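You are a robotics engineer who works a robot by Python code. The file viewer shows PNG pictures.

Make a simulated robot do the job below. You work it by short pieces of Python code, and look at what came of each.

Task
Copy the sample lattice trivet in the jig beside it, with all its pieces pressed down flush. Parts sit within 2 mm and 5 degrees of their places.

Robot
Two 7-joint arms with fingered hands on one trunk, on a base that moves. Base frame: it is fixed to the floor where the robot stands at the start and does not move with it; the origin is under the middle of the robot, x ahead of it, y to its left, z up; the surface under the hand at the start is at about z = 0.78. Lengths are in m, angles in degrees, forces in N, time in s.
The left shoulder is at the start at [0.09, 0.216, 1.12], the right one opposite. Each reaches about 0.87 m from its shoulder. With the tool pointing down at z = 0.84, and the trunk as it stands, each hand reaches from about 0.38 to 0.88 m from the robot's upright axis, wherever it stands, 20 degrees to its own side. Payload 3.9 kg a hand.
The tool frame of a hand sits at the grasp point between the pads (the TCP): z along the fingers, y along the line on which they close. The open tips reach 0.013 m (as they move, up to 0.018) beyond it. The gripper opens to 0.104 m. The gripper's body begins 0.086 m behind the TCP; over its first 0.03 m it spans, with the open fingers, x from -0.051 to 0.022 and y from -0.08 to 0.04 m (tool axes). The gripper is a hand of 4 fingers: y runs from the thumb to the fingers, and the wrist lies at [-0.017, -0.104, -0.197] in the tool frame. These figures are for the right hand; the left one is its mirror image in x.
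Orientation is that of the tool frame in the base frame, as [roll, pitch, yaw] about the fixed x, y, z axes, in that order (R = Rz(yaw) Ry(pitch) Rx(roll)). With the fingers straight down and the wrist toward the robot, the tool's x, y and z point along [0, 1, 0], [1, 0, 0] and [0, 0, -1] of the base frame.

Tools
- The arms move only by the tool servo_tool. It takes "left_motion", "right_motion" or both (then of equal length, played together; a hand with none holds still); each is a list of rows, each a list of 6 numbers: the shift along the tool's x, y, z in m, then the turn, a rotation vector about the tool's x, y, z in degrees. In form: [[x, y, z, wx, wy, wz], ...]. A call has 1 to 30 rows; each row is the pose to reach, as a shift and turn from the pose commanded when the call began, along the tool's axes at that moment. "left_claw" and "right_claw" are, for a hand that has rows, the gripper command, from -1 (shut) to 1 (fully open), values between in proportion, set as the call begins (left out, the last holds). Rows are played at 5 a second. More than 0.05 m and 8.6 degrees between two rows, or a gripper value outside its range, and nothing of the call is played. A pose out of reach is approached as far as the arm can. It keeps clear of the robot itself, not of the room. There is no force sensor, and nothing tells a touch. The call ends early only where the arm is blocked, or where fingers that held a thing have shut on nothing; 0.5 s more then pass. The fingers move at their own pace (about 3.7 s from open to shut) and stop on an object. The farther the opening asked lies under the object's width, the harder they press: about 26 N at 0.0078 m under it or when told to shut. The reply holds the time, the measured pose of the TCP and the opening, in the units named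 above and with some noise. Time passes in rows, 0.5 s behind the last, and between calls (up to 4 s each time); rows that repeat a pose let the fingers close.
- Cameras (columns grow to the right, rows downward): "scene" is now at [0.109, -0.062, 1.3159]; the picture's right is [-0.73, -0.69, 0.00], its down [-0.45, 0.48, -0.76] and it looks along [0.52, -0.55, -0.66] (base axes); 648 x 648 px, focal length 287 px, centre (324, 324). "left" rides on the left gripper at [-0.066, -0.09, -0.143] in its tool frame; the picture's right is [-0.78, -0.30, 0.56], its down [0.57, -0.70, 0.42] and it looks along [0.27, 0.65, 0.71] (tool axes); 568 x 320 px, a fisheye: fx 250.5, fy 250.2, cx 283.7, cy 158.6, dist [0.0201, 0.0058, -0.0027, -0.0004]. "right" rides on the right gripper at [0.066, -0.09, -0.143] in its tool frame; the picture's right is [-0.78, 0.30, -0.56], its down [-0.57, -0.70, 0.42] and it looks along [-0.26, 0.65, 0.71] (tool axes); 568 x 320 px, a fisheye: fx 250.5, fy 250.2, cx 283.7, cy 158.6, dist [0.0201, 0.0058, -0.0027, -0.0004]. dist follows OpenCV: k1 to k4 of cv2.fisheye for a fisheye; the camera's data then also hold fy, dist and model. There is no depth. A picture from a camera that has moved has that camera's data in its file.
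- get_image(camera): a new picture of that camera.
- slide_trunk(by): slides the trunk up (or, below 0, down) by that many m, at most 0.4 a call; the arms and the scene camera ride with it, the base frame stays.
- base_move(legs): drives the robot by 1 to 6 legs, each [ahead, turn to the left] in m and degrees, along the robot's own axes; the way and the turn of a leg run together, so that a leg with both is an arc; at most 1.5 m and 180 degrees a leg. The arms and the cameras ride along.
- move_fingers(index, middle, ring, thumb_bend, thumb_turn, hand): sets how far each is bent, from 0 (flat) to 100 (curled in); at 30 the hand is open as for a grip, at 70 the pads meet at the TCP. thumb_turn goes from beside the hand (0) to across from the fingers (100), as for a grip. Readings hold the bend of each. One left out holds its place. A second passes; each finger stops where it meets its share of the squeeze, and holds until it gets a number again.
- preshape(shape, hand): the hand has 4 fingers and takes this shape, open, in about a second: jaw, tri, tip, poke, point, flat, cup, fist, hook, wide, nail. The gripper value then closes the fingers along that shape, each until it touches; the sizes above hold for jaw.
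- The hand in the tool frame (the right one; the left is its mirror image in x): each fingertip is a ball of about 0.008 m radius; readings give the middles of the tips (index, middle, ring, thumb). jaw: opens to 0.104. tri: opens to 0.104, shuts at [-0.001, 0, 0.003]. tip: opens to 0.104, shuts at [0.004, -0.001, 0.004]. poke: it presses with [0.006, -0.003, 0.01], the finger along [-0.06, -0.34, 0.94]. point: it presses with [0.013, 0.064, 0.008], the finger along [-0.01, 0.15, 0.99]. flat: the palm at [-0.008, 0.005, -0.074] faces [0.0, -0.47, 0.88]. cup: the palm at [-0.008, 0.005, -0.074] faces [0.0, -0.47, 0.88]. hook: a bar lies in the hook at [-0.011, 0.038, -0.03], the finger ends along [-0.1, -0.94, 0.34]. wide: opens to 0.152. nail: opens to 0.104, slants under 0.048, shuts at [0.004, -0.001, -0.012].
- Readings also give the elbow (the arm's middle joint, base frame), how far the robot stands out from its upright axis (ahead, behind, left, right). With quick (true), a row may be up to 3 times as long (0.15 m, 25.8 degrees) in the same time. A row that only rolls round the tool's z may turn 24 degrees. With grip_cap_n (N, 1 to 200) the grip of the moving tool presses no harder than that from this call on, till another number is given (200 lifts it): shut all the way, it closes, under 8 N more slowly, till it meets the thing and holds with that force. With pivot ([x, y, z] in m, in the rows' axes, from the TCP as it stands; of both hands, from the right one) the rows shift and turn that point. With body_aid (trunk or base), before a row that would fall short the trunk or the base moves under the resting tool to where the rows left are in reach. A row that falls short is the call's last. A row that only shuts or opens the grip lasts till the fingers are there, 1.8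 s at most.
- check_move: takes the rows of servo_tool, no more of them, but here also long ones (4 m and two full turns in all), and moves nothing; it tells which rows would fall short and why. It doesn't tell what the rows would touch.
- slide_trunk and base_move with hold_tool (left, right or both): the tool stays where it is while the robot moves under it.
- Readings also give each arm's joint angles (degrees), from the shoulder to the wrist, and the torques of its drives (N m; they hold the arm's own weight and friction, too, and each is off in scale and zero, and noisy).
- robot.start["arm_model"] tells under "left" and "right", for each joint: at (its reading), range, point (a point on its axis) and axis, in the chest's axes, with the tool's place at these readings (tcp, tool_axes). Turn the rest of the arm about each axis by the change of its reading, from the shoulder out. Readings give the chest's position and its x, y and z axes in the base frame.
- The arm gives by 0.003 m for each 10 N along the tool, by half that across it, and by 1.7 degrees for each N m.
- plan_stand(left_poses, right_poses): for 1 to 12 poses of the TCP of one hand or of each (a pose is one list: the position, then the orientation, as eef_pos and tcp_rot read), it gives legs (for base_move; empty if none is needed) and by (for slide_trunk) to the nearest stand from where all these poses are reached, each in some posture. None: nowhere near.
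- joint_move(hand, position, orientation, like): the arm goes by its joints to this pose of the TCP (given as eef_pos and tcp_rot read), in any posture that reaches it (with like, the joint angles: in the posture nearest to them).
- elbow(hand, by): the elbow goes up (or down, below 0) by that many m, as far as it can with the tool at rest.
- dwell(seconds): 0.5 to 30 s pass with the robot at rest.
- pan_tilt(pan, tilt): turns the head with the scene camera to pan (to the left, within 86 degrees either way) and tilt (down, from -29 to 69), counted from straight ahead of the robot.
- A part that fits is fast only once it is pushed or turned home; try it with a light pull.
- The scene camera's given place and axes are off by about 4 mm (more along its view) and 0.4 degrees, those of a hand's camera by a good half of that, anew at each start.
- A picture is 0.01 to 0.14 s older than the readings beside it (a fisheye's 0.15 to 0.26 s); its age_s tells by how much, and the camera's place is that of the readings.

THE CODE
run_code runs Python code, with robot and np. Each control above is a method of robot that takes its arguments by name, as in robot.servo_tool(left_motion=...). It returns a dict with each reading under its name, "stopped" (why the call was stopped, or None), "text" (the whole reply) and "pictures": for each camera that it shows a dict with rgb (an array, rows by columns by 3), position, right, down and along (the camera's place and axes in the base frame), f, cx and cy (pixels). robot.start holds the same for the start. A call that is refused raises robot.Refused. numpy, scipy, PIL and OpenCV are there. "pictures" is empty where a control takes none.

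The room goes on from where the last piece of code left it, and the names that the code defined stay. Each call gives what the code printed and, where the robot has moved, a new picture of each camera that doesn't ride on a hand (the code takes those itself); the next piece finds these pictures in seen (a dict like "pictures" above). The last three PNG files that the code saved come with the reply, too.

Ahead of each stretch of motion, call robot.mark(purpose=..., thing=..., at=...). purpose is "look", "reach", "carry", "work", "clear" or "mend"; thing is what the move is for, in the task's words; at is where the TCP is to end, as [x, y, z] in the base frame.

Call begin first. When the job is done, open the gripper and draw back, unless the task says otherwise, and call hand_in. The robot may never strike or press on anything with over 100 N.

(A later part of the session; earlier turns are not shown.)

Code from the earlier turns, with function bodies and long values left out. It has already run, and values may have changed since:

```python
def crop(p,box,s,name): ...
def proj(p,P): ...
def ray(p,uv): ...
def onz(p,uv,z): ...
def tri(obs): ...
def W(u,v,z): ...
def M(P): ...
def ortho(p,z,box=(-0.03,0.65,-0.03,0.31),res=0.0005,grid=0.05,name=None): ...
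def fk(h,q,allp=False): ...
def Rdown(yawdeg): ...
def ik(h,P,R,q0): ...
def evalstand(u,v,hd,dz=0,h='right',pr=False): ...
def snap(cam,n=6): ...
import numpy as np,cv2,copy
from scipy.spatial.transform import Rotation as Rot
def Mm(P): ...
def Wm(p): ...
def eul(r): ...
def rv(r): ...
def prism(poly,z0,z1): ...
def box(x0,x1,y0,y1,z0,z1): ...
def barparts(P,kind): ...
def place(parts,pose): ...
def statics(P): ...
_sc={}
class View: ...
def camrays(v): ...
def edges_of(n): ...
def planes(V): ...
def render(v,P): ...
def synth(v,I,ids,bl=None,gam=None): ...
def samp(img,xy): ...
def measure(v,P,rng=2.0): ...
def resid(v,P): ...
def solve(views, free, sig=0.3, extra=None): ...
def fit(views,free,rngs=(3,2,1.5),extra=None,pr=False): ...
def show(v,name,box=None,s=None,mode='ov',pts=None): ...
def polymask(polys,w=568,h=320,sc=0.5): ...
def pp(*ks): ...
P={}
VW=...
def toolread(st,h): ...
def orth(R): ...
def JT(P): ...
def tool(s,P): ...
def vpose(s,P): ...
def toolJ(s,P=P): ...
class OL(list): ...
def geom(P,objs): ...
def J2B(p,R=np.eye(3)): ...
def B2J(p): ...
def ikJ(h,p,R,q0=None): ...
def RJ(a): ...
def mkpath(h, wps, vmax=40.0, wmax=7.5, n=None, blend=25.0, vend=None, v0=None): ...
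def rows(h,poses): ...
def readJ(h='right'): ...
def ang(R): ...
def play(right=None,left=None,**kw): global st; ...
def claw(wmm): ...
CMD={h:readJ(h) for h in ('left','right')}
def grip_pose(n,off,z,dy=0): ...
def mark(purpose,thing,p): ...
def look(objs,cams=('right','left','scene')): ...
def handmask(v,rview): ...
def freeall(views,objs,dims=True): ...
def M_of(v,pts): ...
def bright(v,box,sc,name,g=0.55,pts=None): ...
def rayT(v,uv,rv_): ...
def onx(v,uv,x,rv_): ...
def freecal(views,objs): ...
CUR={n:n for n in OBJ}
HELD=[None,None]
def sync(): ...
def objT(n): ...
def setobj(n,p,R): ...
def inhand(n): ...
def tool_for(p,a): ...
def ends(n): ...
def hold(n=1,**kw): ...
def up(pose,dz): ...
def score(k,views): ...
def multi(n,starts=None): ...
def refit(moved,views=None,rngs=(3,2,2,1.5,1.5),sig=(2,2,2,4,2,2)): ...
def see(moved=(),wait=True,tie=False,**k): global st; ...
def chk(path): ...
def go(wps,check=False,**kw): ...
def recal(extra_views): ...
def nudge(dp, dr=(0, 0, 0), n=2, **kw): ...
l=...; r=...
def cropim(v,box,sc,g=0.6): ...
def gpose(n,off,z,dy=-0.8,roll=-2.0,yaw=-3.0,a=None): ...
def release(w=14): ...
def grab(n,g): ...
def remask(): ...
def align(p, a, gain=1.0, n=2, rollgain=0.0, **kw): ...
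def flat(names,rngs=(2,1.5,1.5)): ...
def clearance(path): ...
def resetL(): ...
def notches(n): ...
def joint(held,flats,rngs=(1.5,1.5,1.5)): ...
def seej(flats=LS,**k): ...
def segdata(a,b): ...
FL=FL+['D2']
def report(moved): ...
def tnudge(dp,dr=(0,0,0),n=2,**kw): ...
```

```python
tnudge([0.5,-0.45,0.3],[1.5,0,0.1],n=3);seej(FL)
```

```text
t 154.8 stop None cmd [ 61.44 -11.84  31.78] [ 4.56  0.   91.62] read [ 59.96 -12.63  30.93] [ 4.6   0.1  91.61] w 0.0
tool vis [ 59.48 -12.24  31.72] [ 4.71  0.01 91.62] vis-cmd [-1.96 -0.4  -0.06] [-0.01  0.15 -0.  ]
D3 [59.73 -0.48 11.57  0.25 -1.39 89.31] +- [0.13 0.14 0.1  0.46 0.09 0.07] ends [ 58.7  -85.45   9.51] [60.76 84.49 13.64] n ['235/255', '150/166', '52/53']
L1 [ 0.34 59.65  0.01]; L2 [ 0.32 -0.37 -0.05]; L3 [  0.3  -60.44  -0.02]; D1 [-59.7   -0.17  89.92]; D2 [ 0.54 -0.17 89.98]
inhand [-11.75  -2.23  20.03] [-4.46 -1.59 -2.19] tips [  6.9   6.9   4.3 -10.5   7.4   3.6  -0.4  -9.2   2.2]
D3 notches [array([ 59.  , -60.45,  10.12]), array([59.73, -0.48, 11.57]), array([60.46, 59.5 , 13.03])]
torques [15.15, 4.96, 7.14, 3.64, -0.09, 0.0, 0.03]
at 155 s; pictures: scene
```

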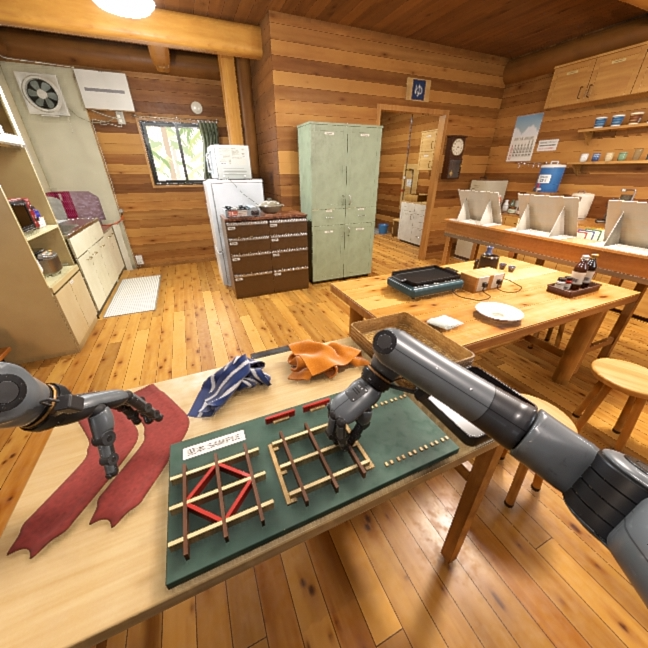

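```python
tnudge([0,0.1,1.2],[0,0,0.4],n=2);seej(FL)
```

```text
t 156.2 stop None cmd [ 61.44 -11.74  32.98] [ 4.56  0.   92.02] read [ 60.16 -11.57  32.53] [ 4.7   0.1  92.11] w 0.0
tool vis [ 60.04 -11.66  32.94] [ 4.65  0.12 92.1 ] vis-cmd [-1.4   0.08 -0.05] [-0.12  0.08  0.08]
D3 [60.19 -0.05 12.64  0.1  -0.95 89.82] +- [0.13 0.13 0.1  0.46 0.09 0.07] ends [ 59.92 -85.04  11.23] [60.46 84.93 14.05] n ['247/259', '153/165', '53/55']
L1 [ 0.33 59.89  0.01]; L2 [ 0.28 -0.17 -0.02]; L3 [  0.3  -60.14   0.03]; D1 [-59.72  -0.14  89.92]; D2 [ 0.55 -0.19 89.94]
inhand [-11.63  -2.21  20.15] [-4.54 -1.25 -2.18] tips [  6.9   6.9   4.3 -10.5   7.4   3.6   1.4  -9.5   2.4]
D3 notches [array([ 60.  , -60.05,  11.65]), array([60.19, -0.05, 12.64]), array([60.38, 59.94, 13.64])]
torques [15.85, 4.16, 8.19, 3.99, 0.15, 0.21, 0.0]
at 157 s; pictures: scene
```

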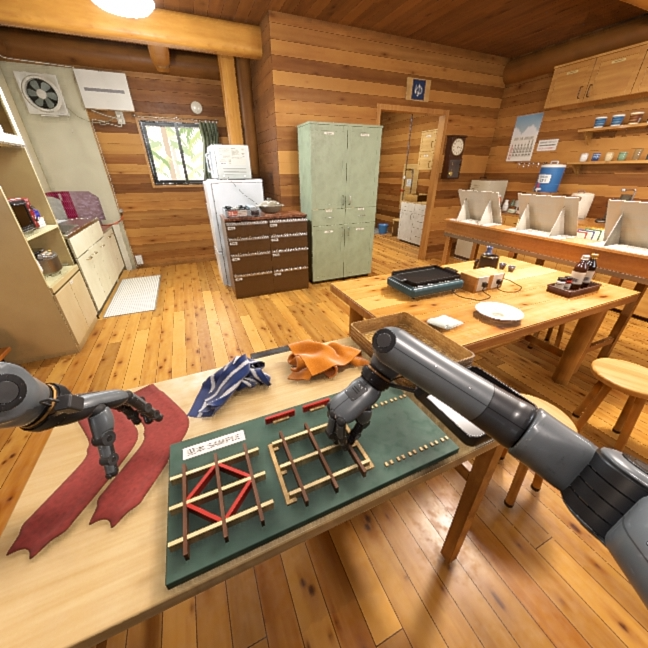

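```python
nudge([0.1,-0.15,-0.2],[3.3,0,0.15],n=4);seej(FL)
```

```text
t 157.6 stop None cmd [ 61.58 -13.03  32.08] [ 4.44 -3.29 92.17] read [ 59.12 -13.21  32.73] [ 4.4  -3.2  92.21] w 0.0
tool vis [ 60.22 -13.01  32.02] [ 4.39 -3.13 92.14] vis-cmd [-1.36  0.03 -0.06] [-0.16 -0.05 -0.04]
D3 [60.24 -0.3  12.25 -0.11 -4.26 89.92] +- [0.14 0.14 0.11 0.49 0.1  0.08] ends [ 60.13 -85.07   5.94] [60.36 84.46 18.56] n ['229/256', '154/161', '52/58']
L1 [ 0.33 59.89  0.01]; L2 [ 0.3  -0.16 -0.08]; L3 [  0.34 -60.05   0.06]; D1 [-59.7   -0.13  89.93]; D2 [ 0.56 -0.18 89.97]
inhand [-11.6   -2.06  20.34] [-4.61 -1.3  -2.12] tips [  6.9   6.9   4.3 -10.5   7.4   3.6   1.4  -9.5   2.4]
D3 notches [array([ 60.16, -60.14,   7.79]), array([60.24, -0.3 , 12.25]), array([60.33, 59.53, 16.7 ])]
torques [15.42, 4.4, 8.48, 3.88, 0.02, 0.21, 0.03]
at 158 s; pictures: scene
```

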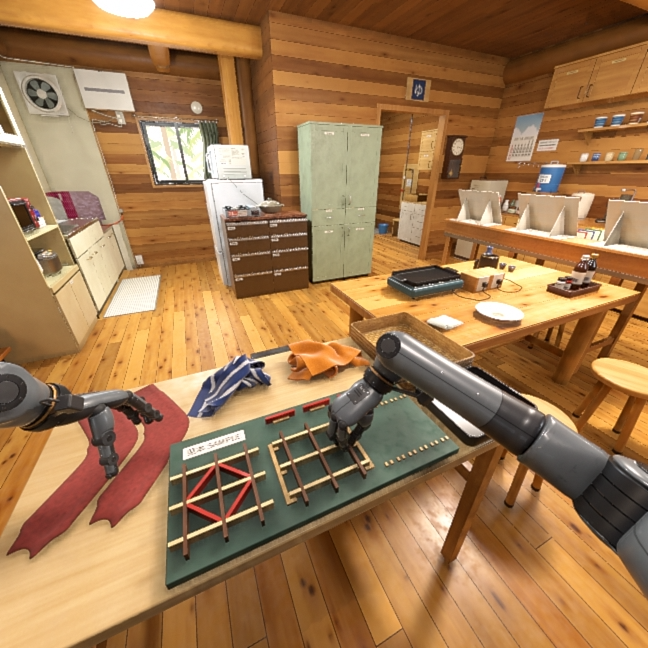

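```python
release(12);setobj('D3',[60.3,-0.1,0],eul([0,0,90]));see();show(r,'a.png',(190,120,400,320));show(l,'b.png',(400,20,560,180))
```

```text
t 159.6 stop None cmd [ 61.58 -13.03  32.08] [ 4.44 -3.29 92.17] read [ 60.55 -13.25  29.83] [ 4.4  -3.2  92.21] w 0.0134
fit [   0.083    0.083 9442.   ]
tool vis [ 60.32 -12.98  31.29] [ 4.39 -3.11 92.14] vis-cmd [-1.26  0.05 -0.79] [-0.18 -0.06 -0.03]
at 160 s; pictures: scene, a.png, b.png
```

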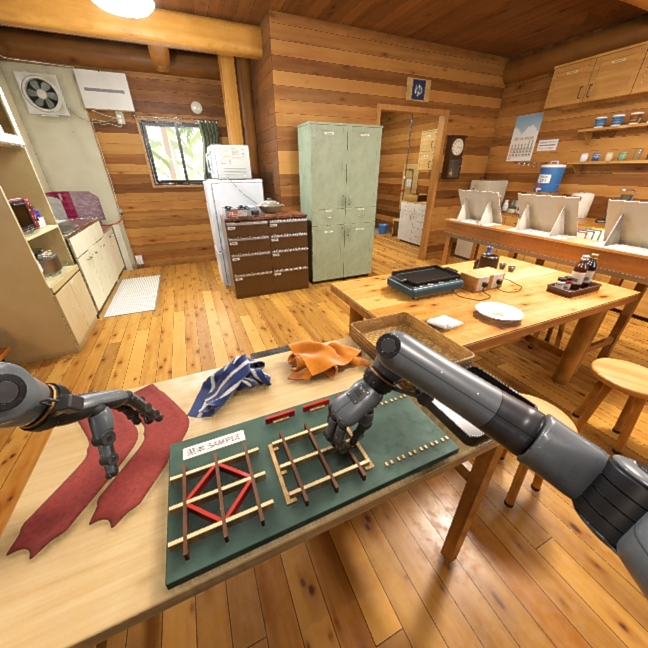

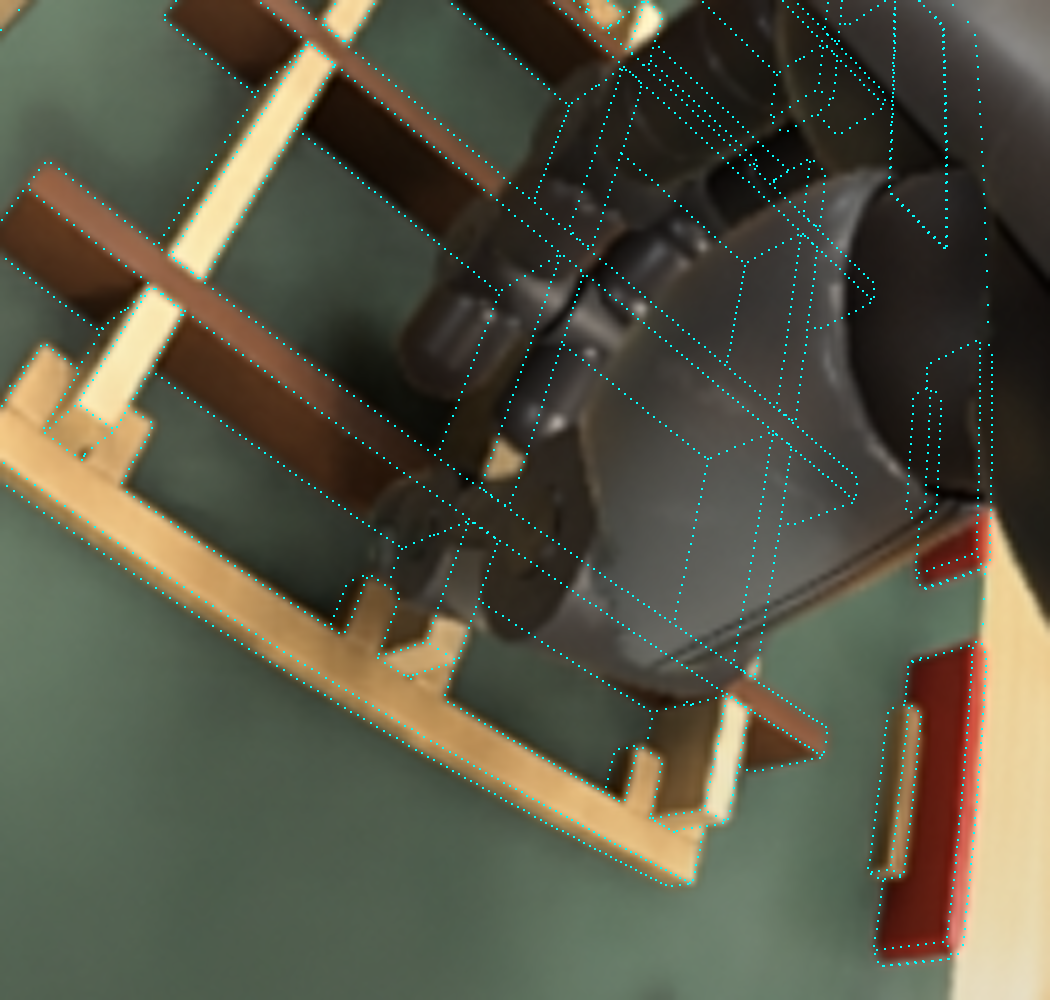

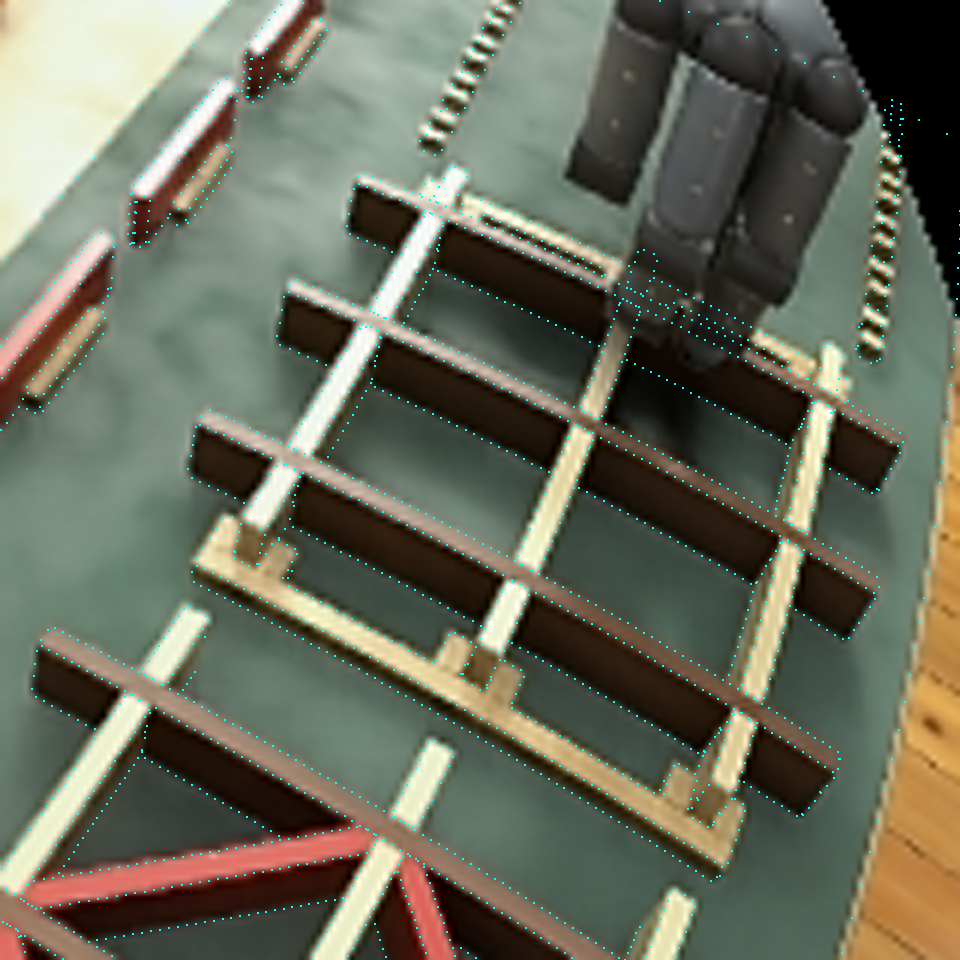

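```python
FL=FL+['D3'];joint([],FL);sync()
for x,y,a in [(-30,30,47),(30,-30,47),(30,30,137.5),(-30,-30,137.5),(30,30,-43),(-30,-30,-43),(240,135,2)]:
    wp=[up(CMD['right'],25),(np.array([50,135,50.]),RJ(2)),(np.array([x,y,50.]),RJ(a)),(np.array([x,y,25.]),RJ(a)@rv([-4,0,0]))]
    t_=robot.check_move(right_motion=rows('right',wp))['text'];print(x,y,a,t_.split('\n')[0][:200],ikJ('right',wp[-1][0],wp[-1][1])[0].round())
```

```text
tool vis [ 60.34 -13.12  31.35] [ 4.38 -3.12 92.12] vis-cmd [-1.24 -0.08 -0.73] [-0.17 -0.07 -0.05]
L1 [ 0.27 59.87 -0.03]; L2 [ 0.27 -0.2  -0.1 ]; L3 [  0.27 -60.21  -0.1 ]; D1 [-59.71  -0.17  89.92]; D2 [ 0.53 -0.2  89.96]; D3 [60.34 -0.32 89.87]
-30 30 47 every row is in reach [ 51.  35. -52. 101.  67. -60.  -7.]
30 -30 47 every row is in reach [ 44.  50. -49. 114.  73. -57. -10.]
30 30 137.5 right hand would fall short: row 4 (row 4: joint 6 at its end (1 is at the shoulder); short by 0.008 m and 1.0 degrees; the last pose is in reach with the trunk moved by -0.1 m; with body_aid the robo [  82.    2.  -47.   21.   93. -113. -124.]
-30 -30 137.5 every row is in reach [  83.   24.  -77.   66.  128.  -94. -105.]
30 30 -43 every row is in reach [ 32.   2. -40.  94. -15. -98.  63.]
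-30 -30 -43 every row is in reach [  20.   -7.  -45.  102.  -30. -103.   60.]
240 135 2 every row is in reach [ 59.  37. -51.  66.  60. -50.  10.]
at 160 s; pictures: scene
```

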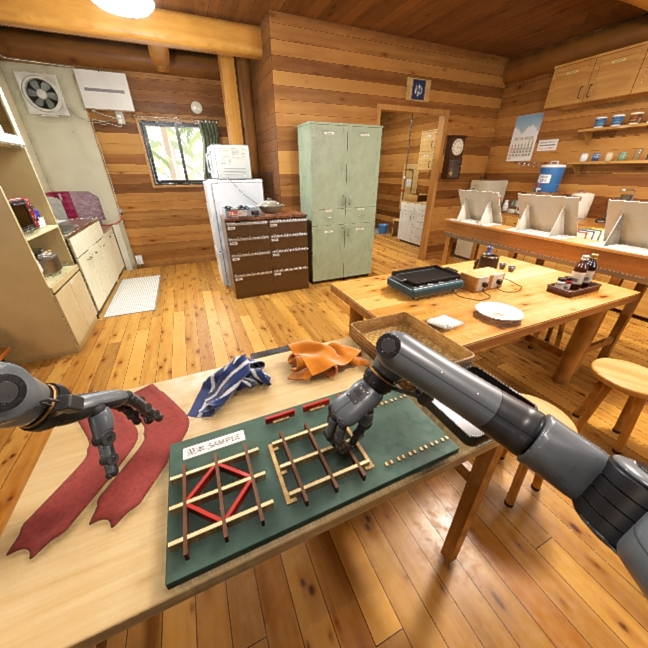

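```python
P['reds']=P['red'].copy();_statics=statics
def statics(P): return _statics(dict(P,red=P['reds']))
_sc.clear()
g=gpose('R2',-1.5,19.6,dy=0,roll=-3.5,yaw=-2.3);mark('reach','first red strut',g[0])
go([up(CMD['right'],22),up(g,32),up(g,18)],check=True,blend=10,right_claw=claw(15));seej(FL+['R1','R2','R3']);show(r,'a.png')
```

```text
t 164.0 stop None cmd [ 48.92 135.28  37.6 ] [ 3.5  -0.14  2.06] read [ 48.55 136.    38.23] [ 3.7  -0.2   2.01] w 0.0158
tool vis [ 47.67 135.72  38.28] [ 3.6  -0.3   2.04] vis-cmd [-1.25  0.45  0.68] [ 0.11 -0.15 -0.02]
L1 [ 0.41 59.89 -0.06]; L2 [ 0.38 -0.23 -0.  ]; L3 [  0.33 -60.22  -0.07]; D1 [-59.64  -0.22  89.97]; D2 [ 0.64 -0.17 89.98]; D3 [60.45 -0.27 89.85]; R1 [-45.45 135.16  -0.04]; R2 [ 50.31 135.    -0.43]; R3 [144.88 135.23  -0.15]
torques [16.3, 3.67, 8.43, 4.5, -1.03, 0.54, 0.02]
at 164 s; pictures: scene, a.png
```

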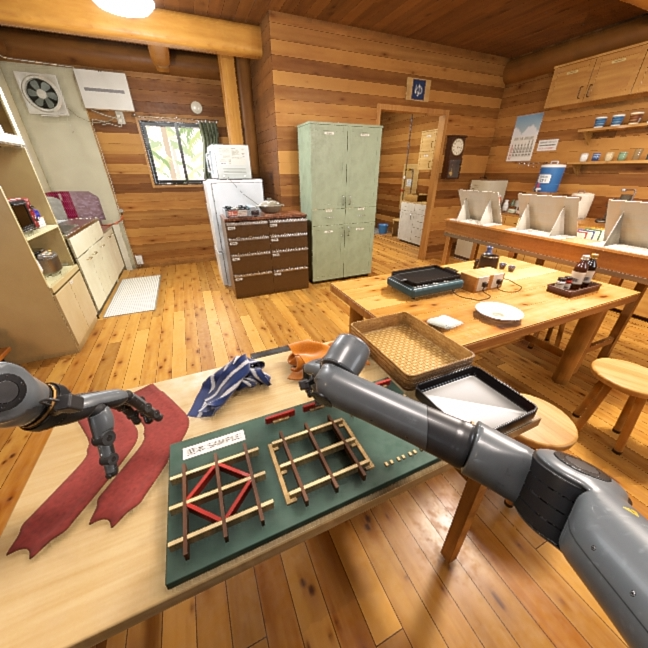

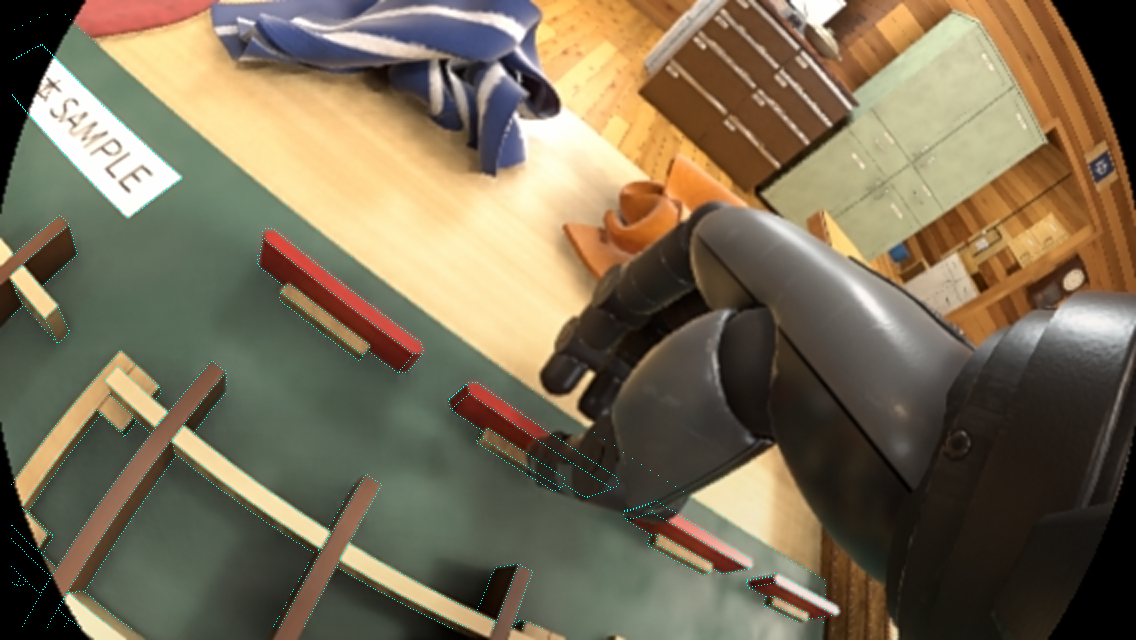

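```python
vsR=[r,l,VW['r49'],VW['r56'],VW['r25'],VW['r34'],VW['r9']]
for v in vsR:
    for i,k in enumerate(v.objs):
        if k[0]=='R': v.objs[i]=CUR[k[:2]]
f={'red':(P['red'].copy(),[2,1,0])}
for n in ['R1','R2','R3','R4']: f[CUR[n]]=(P[CUR[n]].copy(),(1,1,0,0,0,1))
fit(vsR,f,rngs=(2,1.5,1.5,1.5));pp('red',*[CUR[n] for n in ['R1','R2','R3','R4']])
show(r,'a.png',(120,105,260,220),mode='syn');show(r,'b.png',(190,160,250,215),mode='syn');show(l,'c.png',(385,25,450,100),mode='syn')
```

```text
red [75.3   2.87  6.  ] +- [0.13 0.09 0.06]
R1_93 [-45.24 135.11   0.     0.     0.     0.02] +- [0.06 0.04 0.   0.   0.   0.1 ]
R2_93 [ 49.94 135.21   0.     0.     0.    -0.02] +- [0.12 0.2  0.   0.   0.   0.42]
R3_93 [145.08 135.23   0.     0.     0.    -0.19] +- [0.45 0.1  0.   0.   0.   0.27]
R4 [238.63 135.26   0.     0.     0.    -0.36] +- [0.53 0.14 0.   0.   0.   0.3 ]
at 164 s; pictures: a.png, b.png, c.png
```

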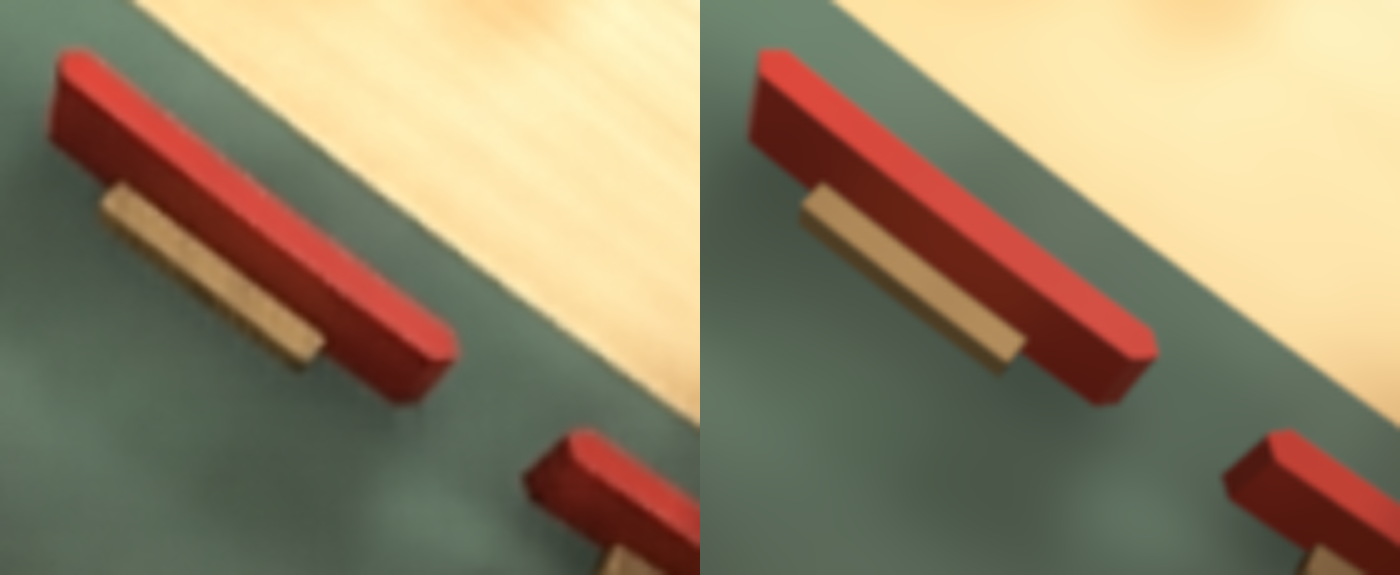

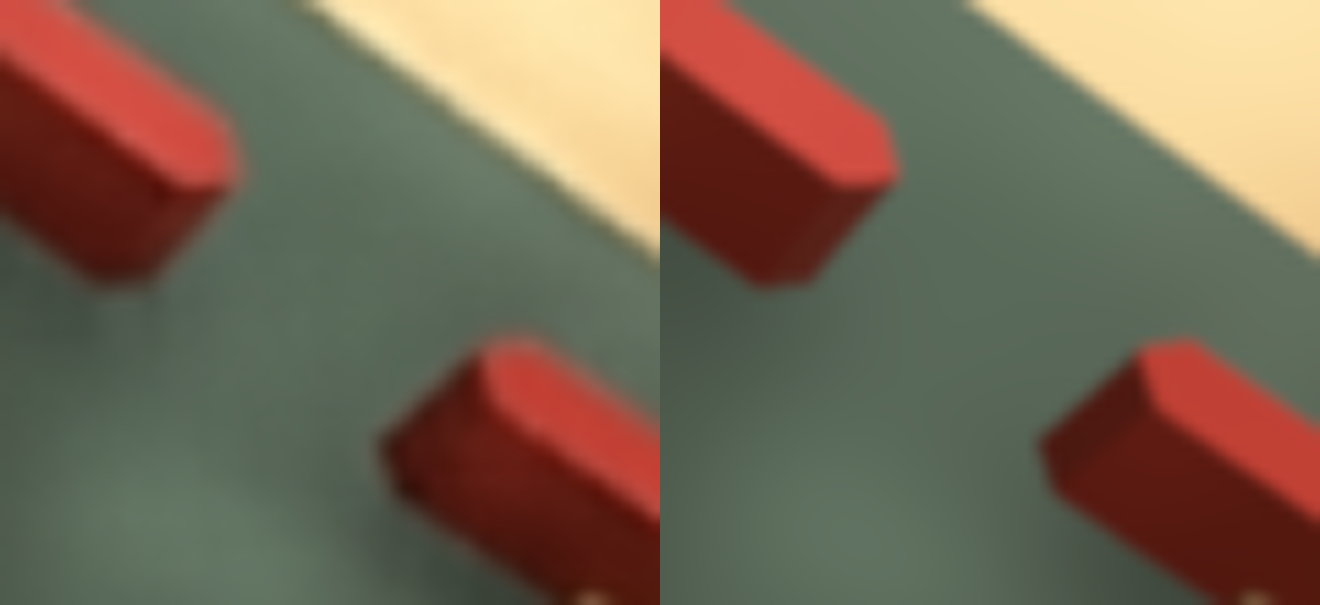

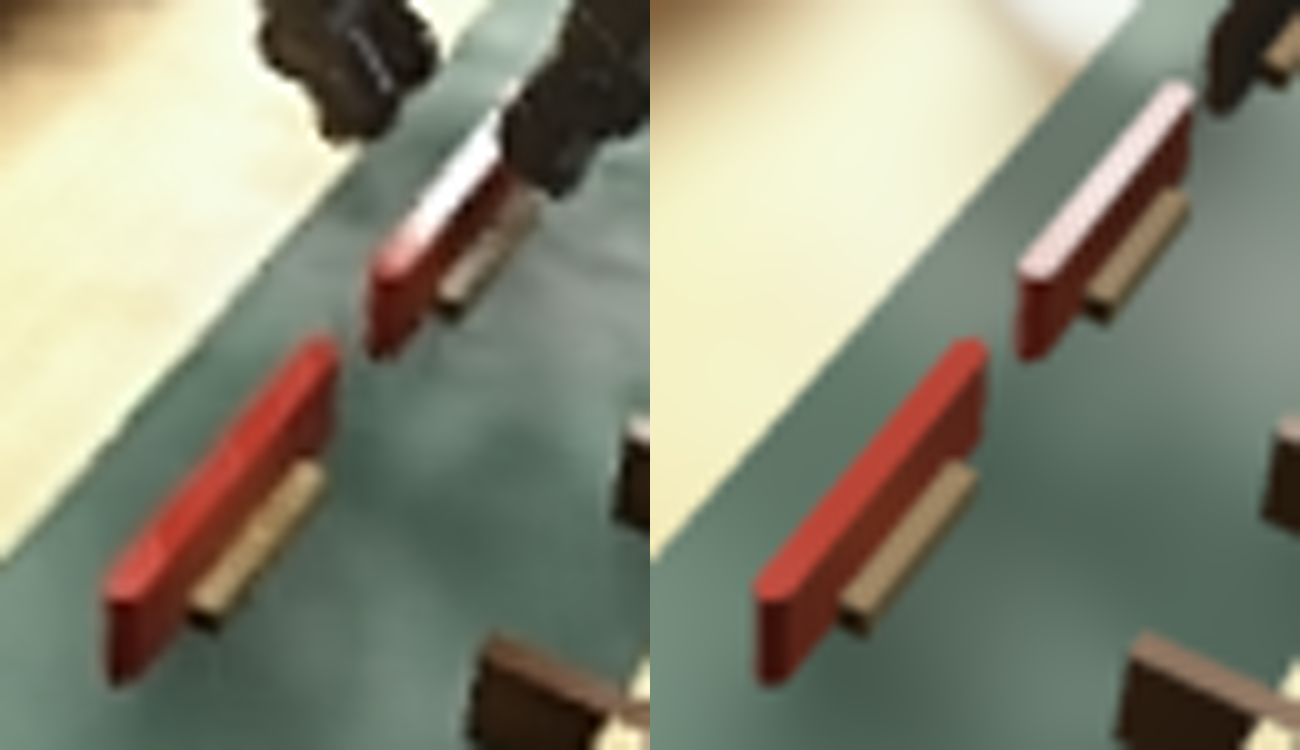

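```python
def cross(dn,ln):
    p1,R1_=objT(dn);p2,R2_=objT(ln);t=np.linalg.solve(np.c_[R1_[:2,0],-R2_[:2,0]],p2[:2]-p1[:2]);return p1[:2]+R1_[:2,0]*t[0]
def cell(a,b,ang_):
    c1=cross('D3' if a>0 else 'D1','L2');c2=cross('D2','L1' if b>0 else 'L3');d=c1-c2
    if d@[np.cos(np.radians(ang_)),np.sin(np.radians(ang_))]<0:d=-d
    return np.r_[(c1+c2)/2,0],np.degrees(np.arctan2(d[1],d[0])),np.linalg.norm(d)/2-3*2**.5
def cpose(ax,lat,z,pitch):
    c,a,h=cell(*CELL);return c+eul([0,0,a])@[ax,lat,z],eul([0,pitch,a])
def cstate(n=None):
    n=n or HELD[0];c,a,h=cell(*CELL);Rc=eul([0,0,a]);p_,R_=objT(n)
    e=[Rc.T@(p_+R_[:,0]*k*37.78-c) for k in (-1,1)]
    print('cell',c.round(2),round(a,2),'half',round(h,2),'| centre',(Rc.T@(p_-c)).round(2),'rpy',Rot.from_matrix(Rc.T@R_).as_euler('xyz',degrees=True).round(2),'| -end gap,lat,z',np.round([h+e[0][0],e[0][1],e[0][2]],2),'+end',np.round([h-e[1][0],e[1][1],e[1][2]],2))
def cnudge(d,w=(0,0,0),**k):
    Rc=eul([0,0,cell(*CELL)[1]]);nudge(Rc@np.array(d,float),Rc@np.array(w,float),**k)
g=gpose('R2',-1.5,19.6,dy=0,roll=-3.5,yaw=-2.3)
grab('R2',g);CELL=(1,-1,45)
tg=tool_for(*cpose(-1.5,0,24,3));mark('carry','red strut to the near right cell',tool_for(*cpose(0,0,7,0))[0]);sync()
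go([up(CMD['right'],36),up(tg,12),tg],check=True,blend=8);seej(FL);cstate();show(r,'a.png',(190,120,400,320));show(l,'b.png',(420,20,568,168))
```

```text
t 165.5 stop None cmd [ 48.44 135.21  19.6 ] [ 3.5  -0.14  2.28] read [ 50.08 135.24  20.23] [ 3.7  -0.3   2.51] w 0.0158
t 167.0 stop None cmd [ 48.44 135.21  19.6 ] [ 3.5  -0.14  2.28] read [ 49.89 135.16  20.03] [ 3.7  -0.2   2.41] w 0.002
fit [   0.082    0.081 9156.   ]
tool vis [ 49.4  134.4   19.88] [ 3.56 -0.28  2.47] vis-cmd [ 0.95 -0.81  0.28] [ 0.07 -0.13  0.19]
R2 [ 49.68 134.86   1.01  -0.82   0.44  -0.95] +- [0.23 0.66 0.77 0.78 0.87 0.92] ends [ 11.68 135.49   1.3 ] [ 87.67 134.22   0.72] n ['73/84', '26/30', '17/17']
inhand [-0.21 -0.73 18.86] [-4.39  0.5  -3.46] tips [  7.8   9.    4.4 -10.1   7.4   3.3  -0.5  -7.8   1.7]
t 169.5 stop None cmd [ 30.39 -31.4   42.85] [ 4.54  2.23 48.49] read [ 29.74 -31.47  41.63] [ 4.8   2.3  48.21] w 0.002
tool vis [ 30.17 -31.65  42.3 ] [ 4.76  2.33 48.15] vis-cmd [-0.22 -0.24 -0.55] [ 0.07  0.23 -0.35]
R2 [ 28.91 -31.13  22.8   -0.86   2.93  44.41] +- [0.34 0.26 0.43 0.73 0.79 0.61] ends [  1.8  -57.69  24.75] [56.02 -4.57 20.86] n ['82/92', '34/41', '29/39']
L1 [ 0.24 59.81 -0.05]; L2 [ 0.32 -0.24 -0.06]; L3 [  0.32 -60.16  -0.1 ]; D1 [-59.71  -0.09  89.95]; D2 [ 0.56 -0.08 89.99]; D3 [60.39 -0.18 89.91]
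inhand [-0.34 -0.34 19.54] [-5.46  0.29 -3.77] tips [  7.8   9.    4.4 -10.1   7.4   3.3  -0.5  -7.8   1.7]
torques [13.24, 3.92, 9.02, 3.83, -0.54, 0.66, 0.01]
cell [ 30.47 -30.23   0.  ] 45.01 half 38.08 | centre [-1.74  0.46 22.8 ] rpy [-0.86  2.93 -0.6 ] | -end gap,lat,z [-1.39  0.86 24.74] +end [ 2.09  0.07 20.87]
at 170 s; pictures: scene, a.png, b.png
```

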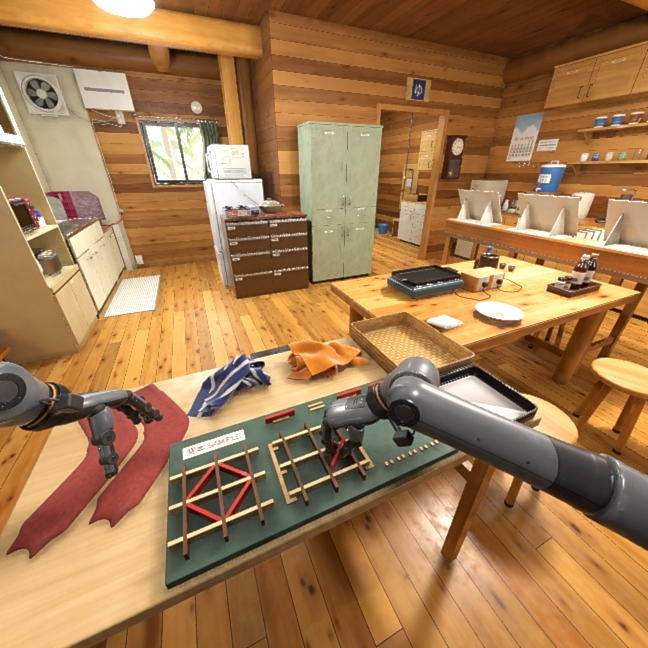

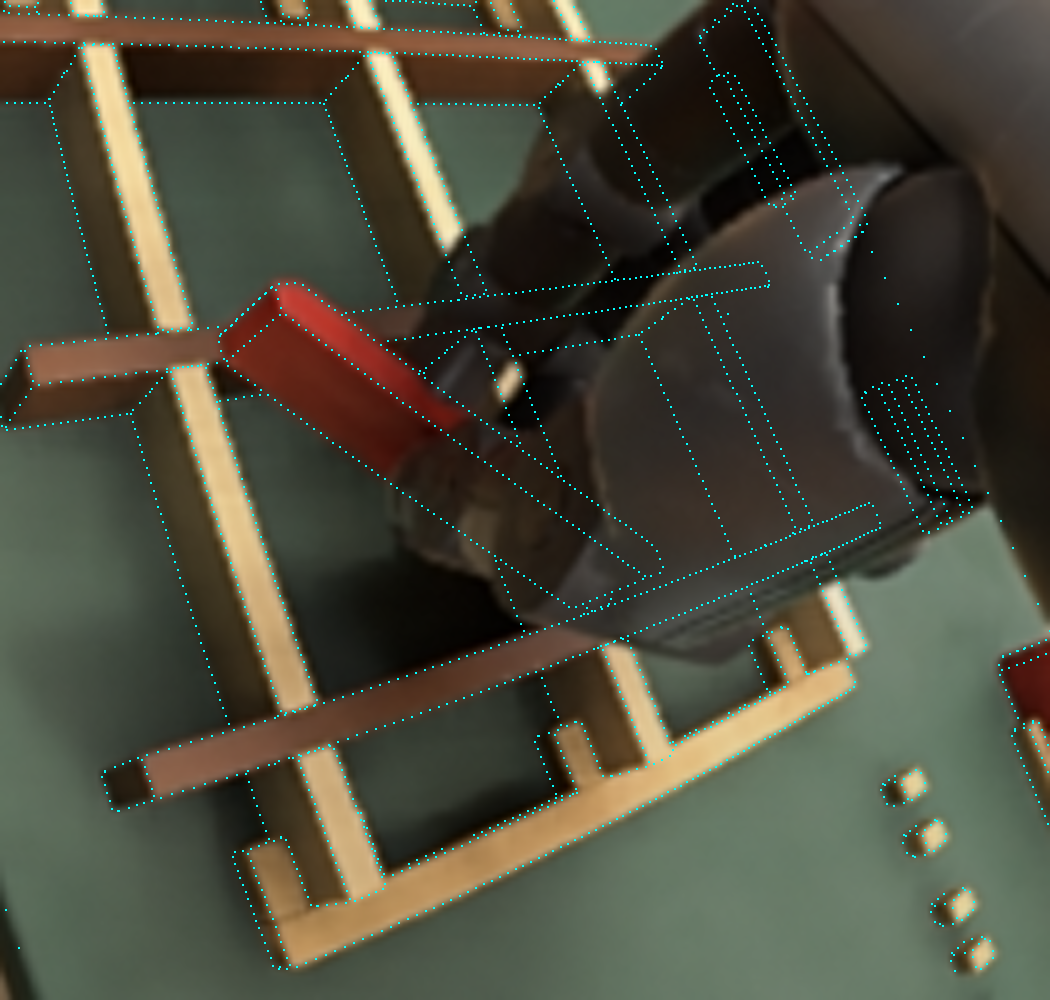

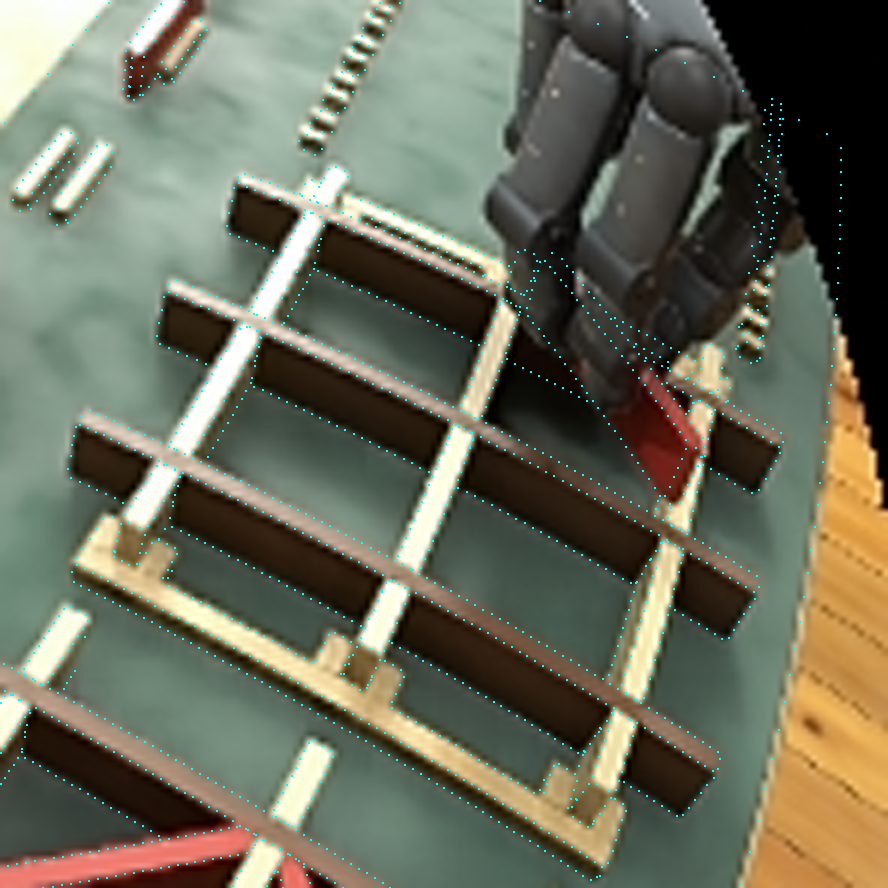

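```python
def cgo(poses,n,blend=0.7):
    sync();go([tool_for(*cpose(*q)) for q in poses],n=n,blend=blend)
cgo([(-1.6,0,18.0,3.2),(0.3,0,17.7,3.2)],n=5);seej(FL);cstate()
```

```text
t 171.2 stop None cmd [ 32.21 -30.66  37.17] [ 5.64  2.54 48.74] read [ 31.62 -30.01  36.33] [ 5.6   2.6  49.01] w 0.002
tool vis [ 32.15 -30.01  37.68] [ 5.57  2.55 49.07] vis-cmd [-0.06  0.65  0.51] [-0.05 -0.05  0.34]
R2 [ 30.68 -29.59  18.36   0.01   2.88  45.  ] +- [0.34 0.25 0.44 0.74 0.79 0.57] ends [  3.84 -56.43  20.27] [57.51 -2.75 16.45] n ['94/94', '27/40', '26/41']
L1 [ 0.23 59.84 -0.05]; L2 [ 0.34 -0.21 -0.07]; L3 [  0.36 -60.18  -0.08]; D1 [-59.71  -0.09  89.94]; D2 [ 0.57 -0.08 89.99]; D3 [60.63 -0.14 90.  ]
inhand [-0.22 -0.49 19.37] [-5.36 -0.06 -4.07] tips [  7.8   9.    4.4 -10.1   7.4   3.3  -0.5  -7.8   1.7]
torques [12.83, 4.81, 8.87, 3.71, -0.54, 0.64, -0.03]
cell [ 30.59 -30.24   0.  ] 44.91 half 38.17 | centre [ 0.52  0.39 18.36] rpy [0.01 2.88 0.09] | -end gap,lat,z [ 0.96  0.33 20.26] +end [-0.08  0.45 16.47]
at 172 s; pictures: scene
```

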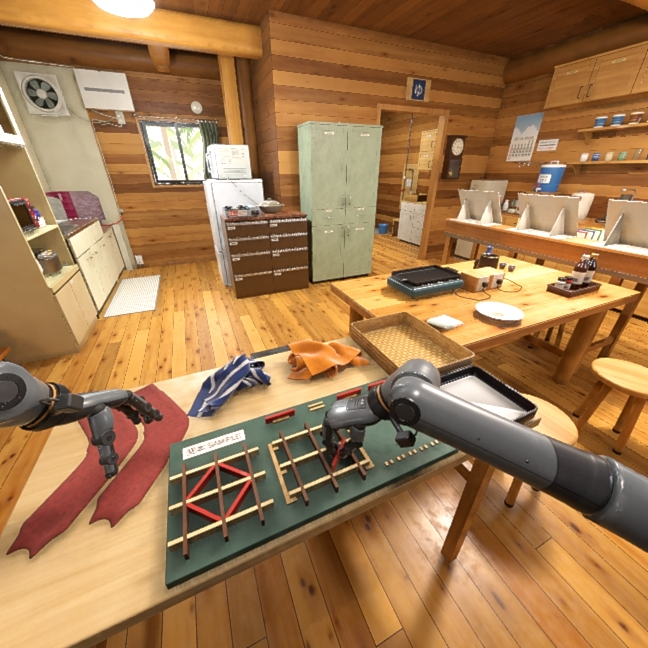

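```python
cnudge([0,-0.15,-3.6],[0,-2.7,0],n=4);seej(FL);cstate()
```

```text
t 172.9 stop None cmd [ 31.68 -31.41  33.58] [ 5.46 -0.15 48.73] read [ 31.42 -30.31  35.23] [ 5.7   0.   49.21] w 0.002
tool vis [ 31.63 -31.11  34.51] [ 5.59  0.04 49.16] vis-cmd [-0.04  0.3   0.93] [-0.05  0.22  0.43]
R2 [ 30.64 -29.89  15.08   0.63   0.39  45.44] +- [0.32 0.25 0.45 0.78 0.84 0.53] ends [  3.98 -56.97  15.34] [57.3  -2.82 14.83] n ['78/86', '27/38', '30/35']
L1 [ 0.21 59.82 -0.04]; L2 [ 0.34 -0.26 -0.06]; L3 [  0.39 -60.24  -0.03]; D1 [-59.7   -0.07  89.96]; D2 [ 0.54 -0.09 90.  ]; D3 [60.68 -0.13 90.  ]
inhand [-0.28 -0.36 19.49] [-4.94 -0.01 -3.74] tips [  7.8   9.    4.4 -10.1   7.4   3.3  -0.5  -7.8   1.7]
torques [12.65, 4.46, 8.9, 3.78, -0.67, 0.56, 0.03]
cell [ 30.61 -30.28   0.  ] 44.9 half 38.2 | centre [ 0.3   0.25 15.08] rpy [0.63 0.39 0.54] | -end gap,lat,z [ 0.72 -0.1  15.34] +end [ 0.13  0.61 14.83]
at 173 s; pictures: scene
```

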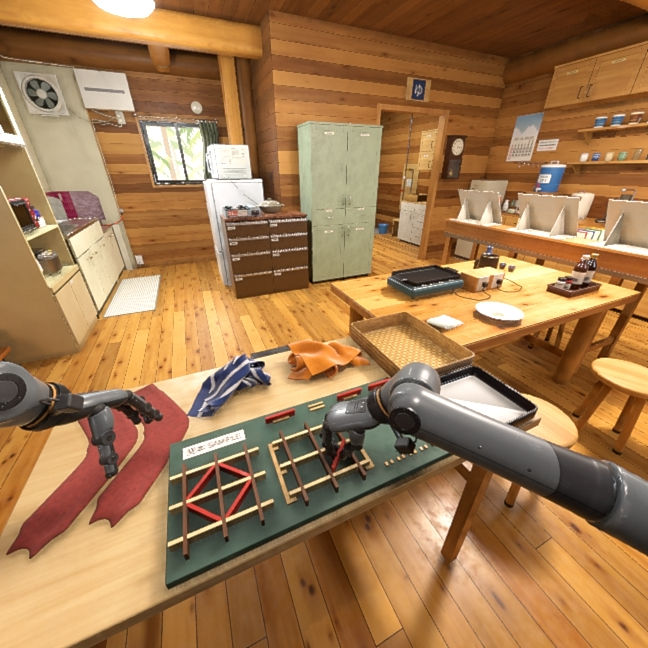

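```python
cnudge([-0.3,-0.1,-8.0],[0,-0.3,-0.2],n=3);seej(FL);cstate()
assert objT('R2')[0][2]<9
mark('clear','red strut in the near right cell',up(CMD['right'],25)[0])
release(12);setobj('R2',*cpose(0,0,0,0));see(['R2'],wait=False);cstate('R2');show(r,'a.png',(190,120,400,320))
```

```text
t 174.2 stop None cmd [ 31.46 -31.77  25.58] [ 5.44 -0.45 48.53] read [ 30.5  -30.71  26.63] [ 5.7  -0.4  48.71] w 0.0023
tool vis [ 31.11 -31.33  26.38] [ 5.69 -0.4  48.65] vis-cmd [-0.35  0.43  0.8 ] [0.13 0.22 0.12]
R2 [ 30.7  -30.21   7.36   0.07  -0.22  44.5 ] +- [0.42 0.31 0.55 0.94 1.03 0.69] ends [  3.6  -56.85   7.21] [57.8  -3.58  7.51] n ['62/65', '19/25', '21/28']
L1 [ 0.27 59.84 -0.05]; L2 [ 0.28 -0.14 -0.11]; L3 [  0.34 -60.22  -0.02]; D1 [-59.72  -0.1   89.94]; D2 [ 0.56 -0.08 89.96]; D3 [60.6  -0.1  89.99]
inhand [-0.44 -0.85 19.04] [-5.64 -0.24 -4.15] tips [  7.1   9.6   2.9 -11.1   7.3   2.7  -0.5  -7.8   1.7]
torques [12.61, 4.28, 8.89, 4.04, -0.57, 0.7, 0.02]
cell [ 30.56 -30.24   0.  ] 44.95 half 38.2 | centre [ 0.12 -0.08  7.36] rpy [ 0.07 -0.22 -0.45] | -end gap,lat,z [0.54 0.22 7.21] +end [ 0.3  -0.38  7.51]
t 176.0 stop None cmd [ 31.46 -31.77  25.58] [ 5.44 -0.45 48.53] read [ 30.46 -30.61  26.83] [ 5.7  -0.4  48.71] w 0.0128
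fit [    0.087     0.087 10014.   ]
tool vis [ 31.04 -31.24  26.54] [ 5.71 -0.42 48.67] vis-cmd [-0.42  0.53  0.95] [0.16 0.23 0.14]
R2 [ 30.46 -30.43   0.25  -0.17  -0.81  45.11] +- [0.58 0.46 0.5  1.03 1.09 0.75] ends [  3.64 -57.34  -0.29] [57.27 -3.51  0.78] n ['57/60', '14/17', '25/28']
cell [ 30.56 -30.24   0.  ] 44.95 half 38.2 | centre [-0.2  -0.06  0.25] rpy [-0.17 -0.81  0.16] | -end gap,lat,z [ 0.22 -0.17 -0.29] +end [0.63 0.05 0.78]
at 176 s; pictures: scene, a.png
```

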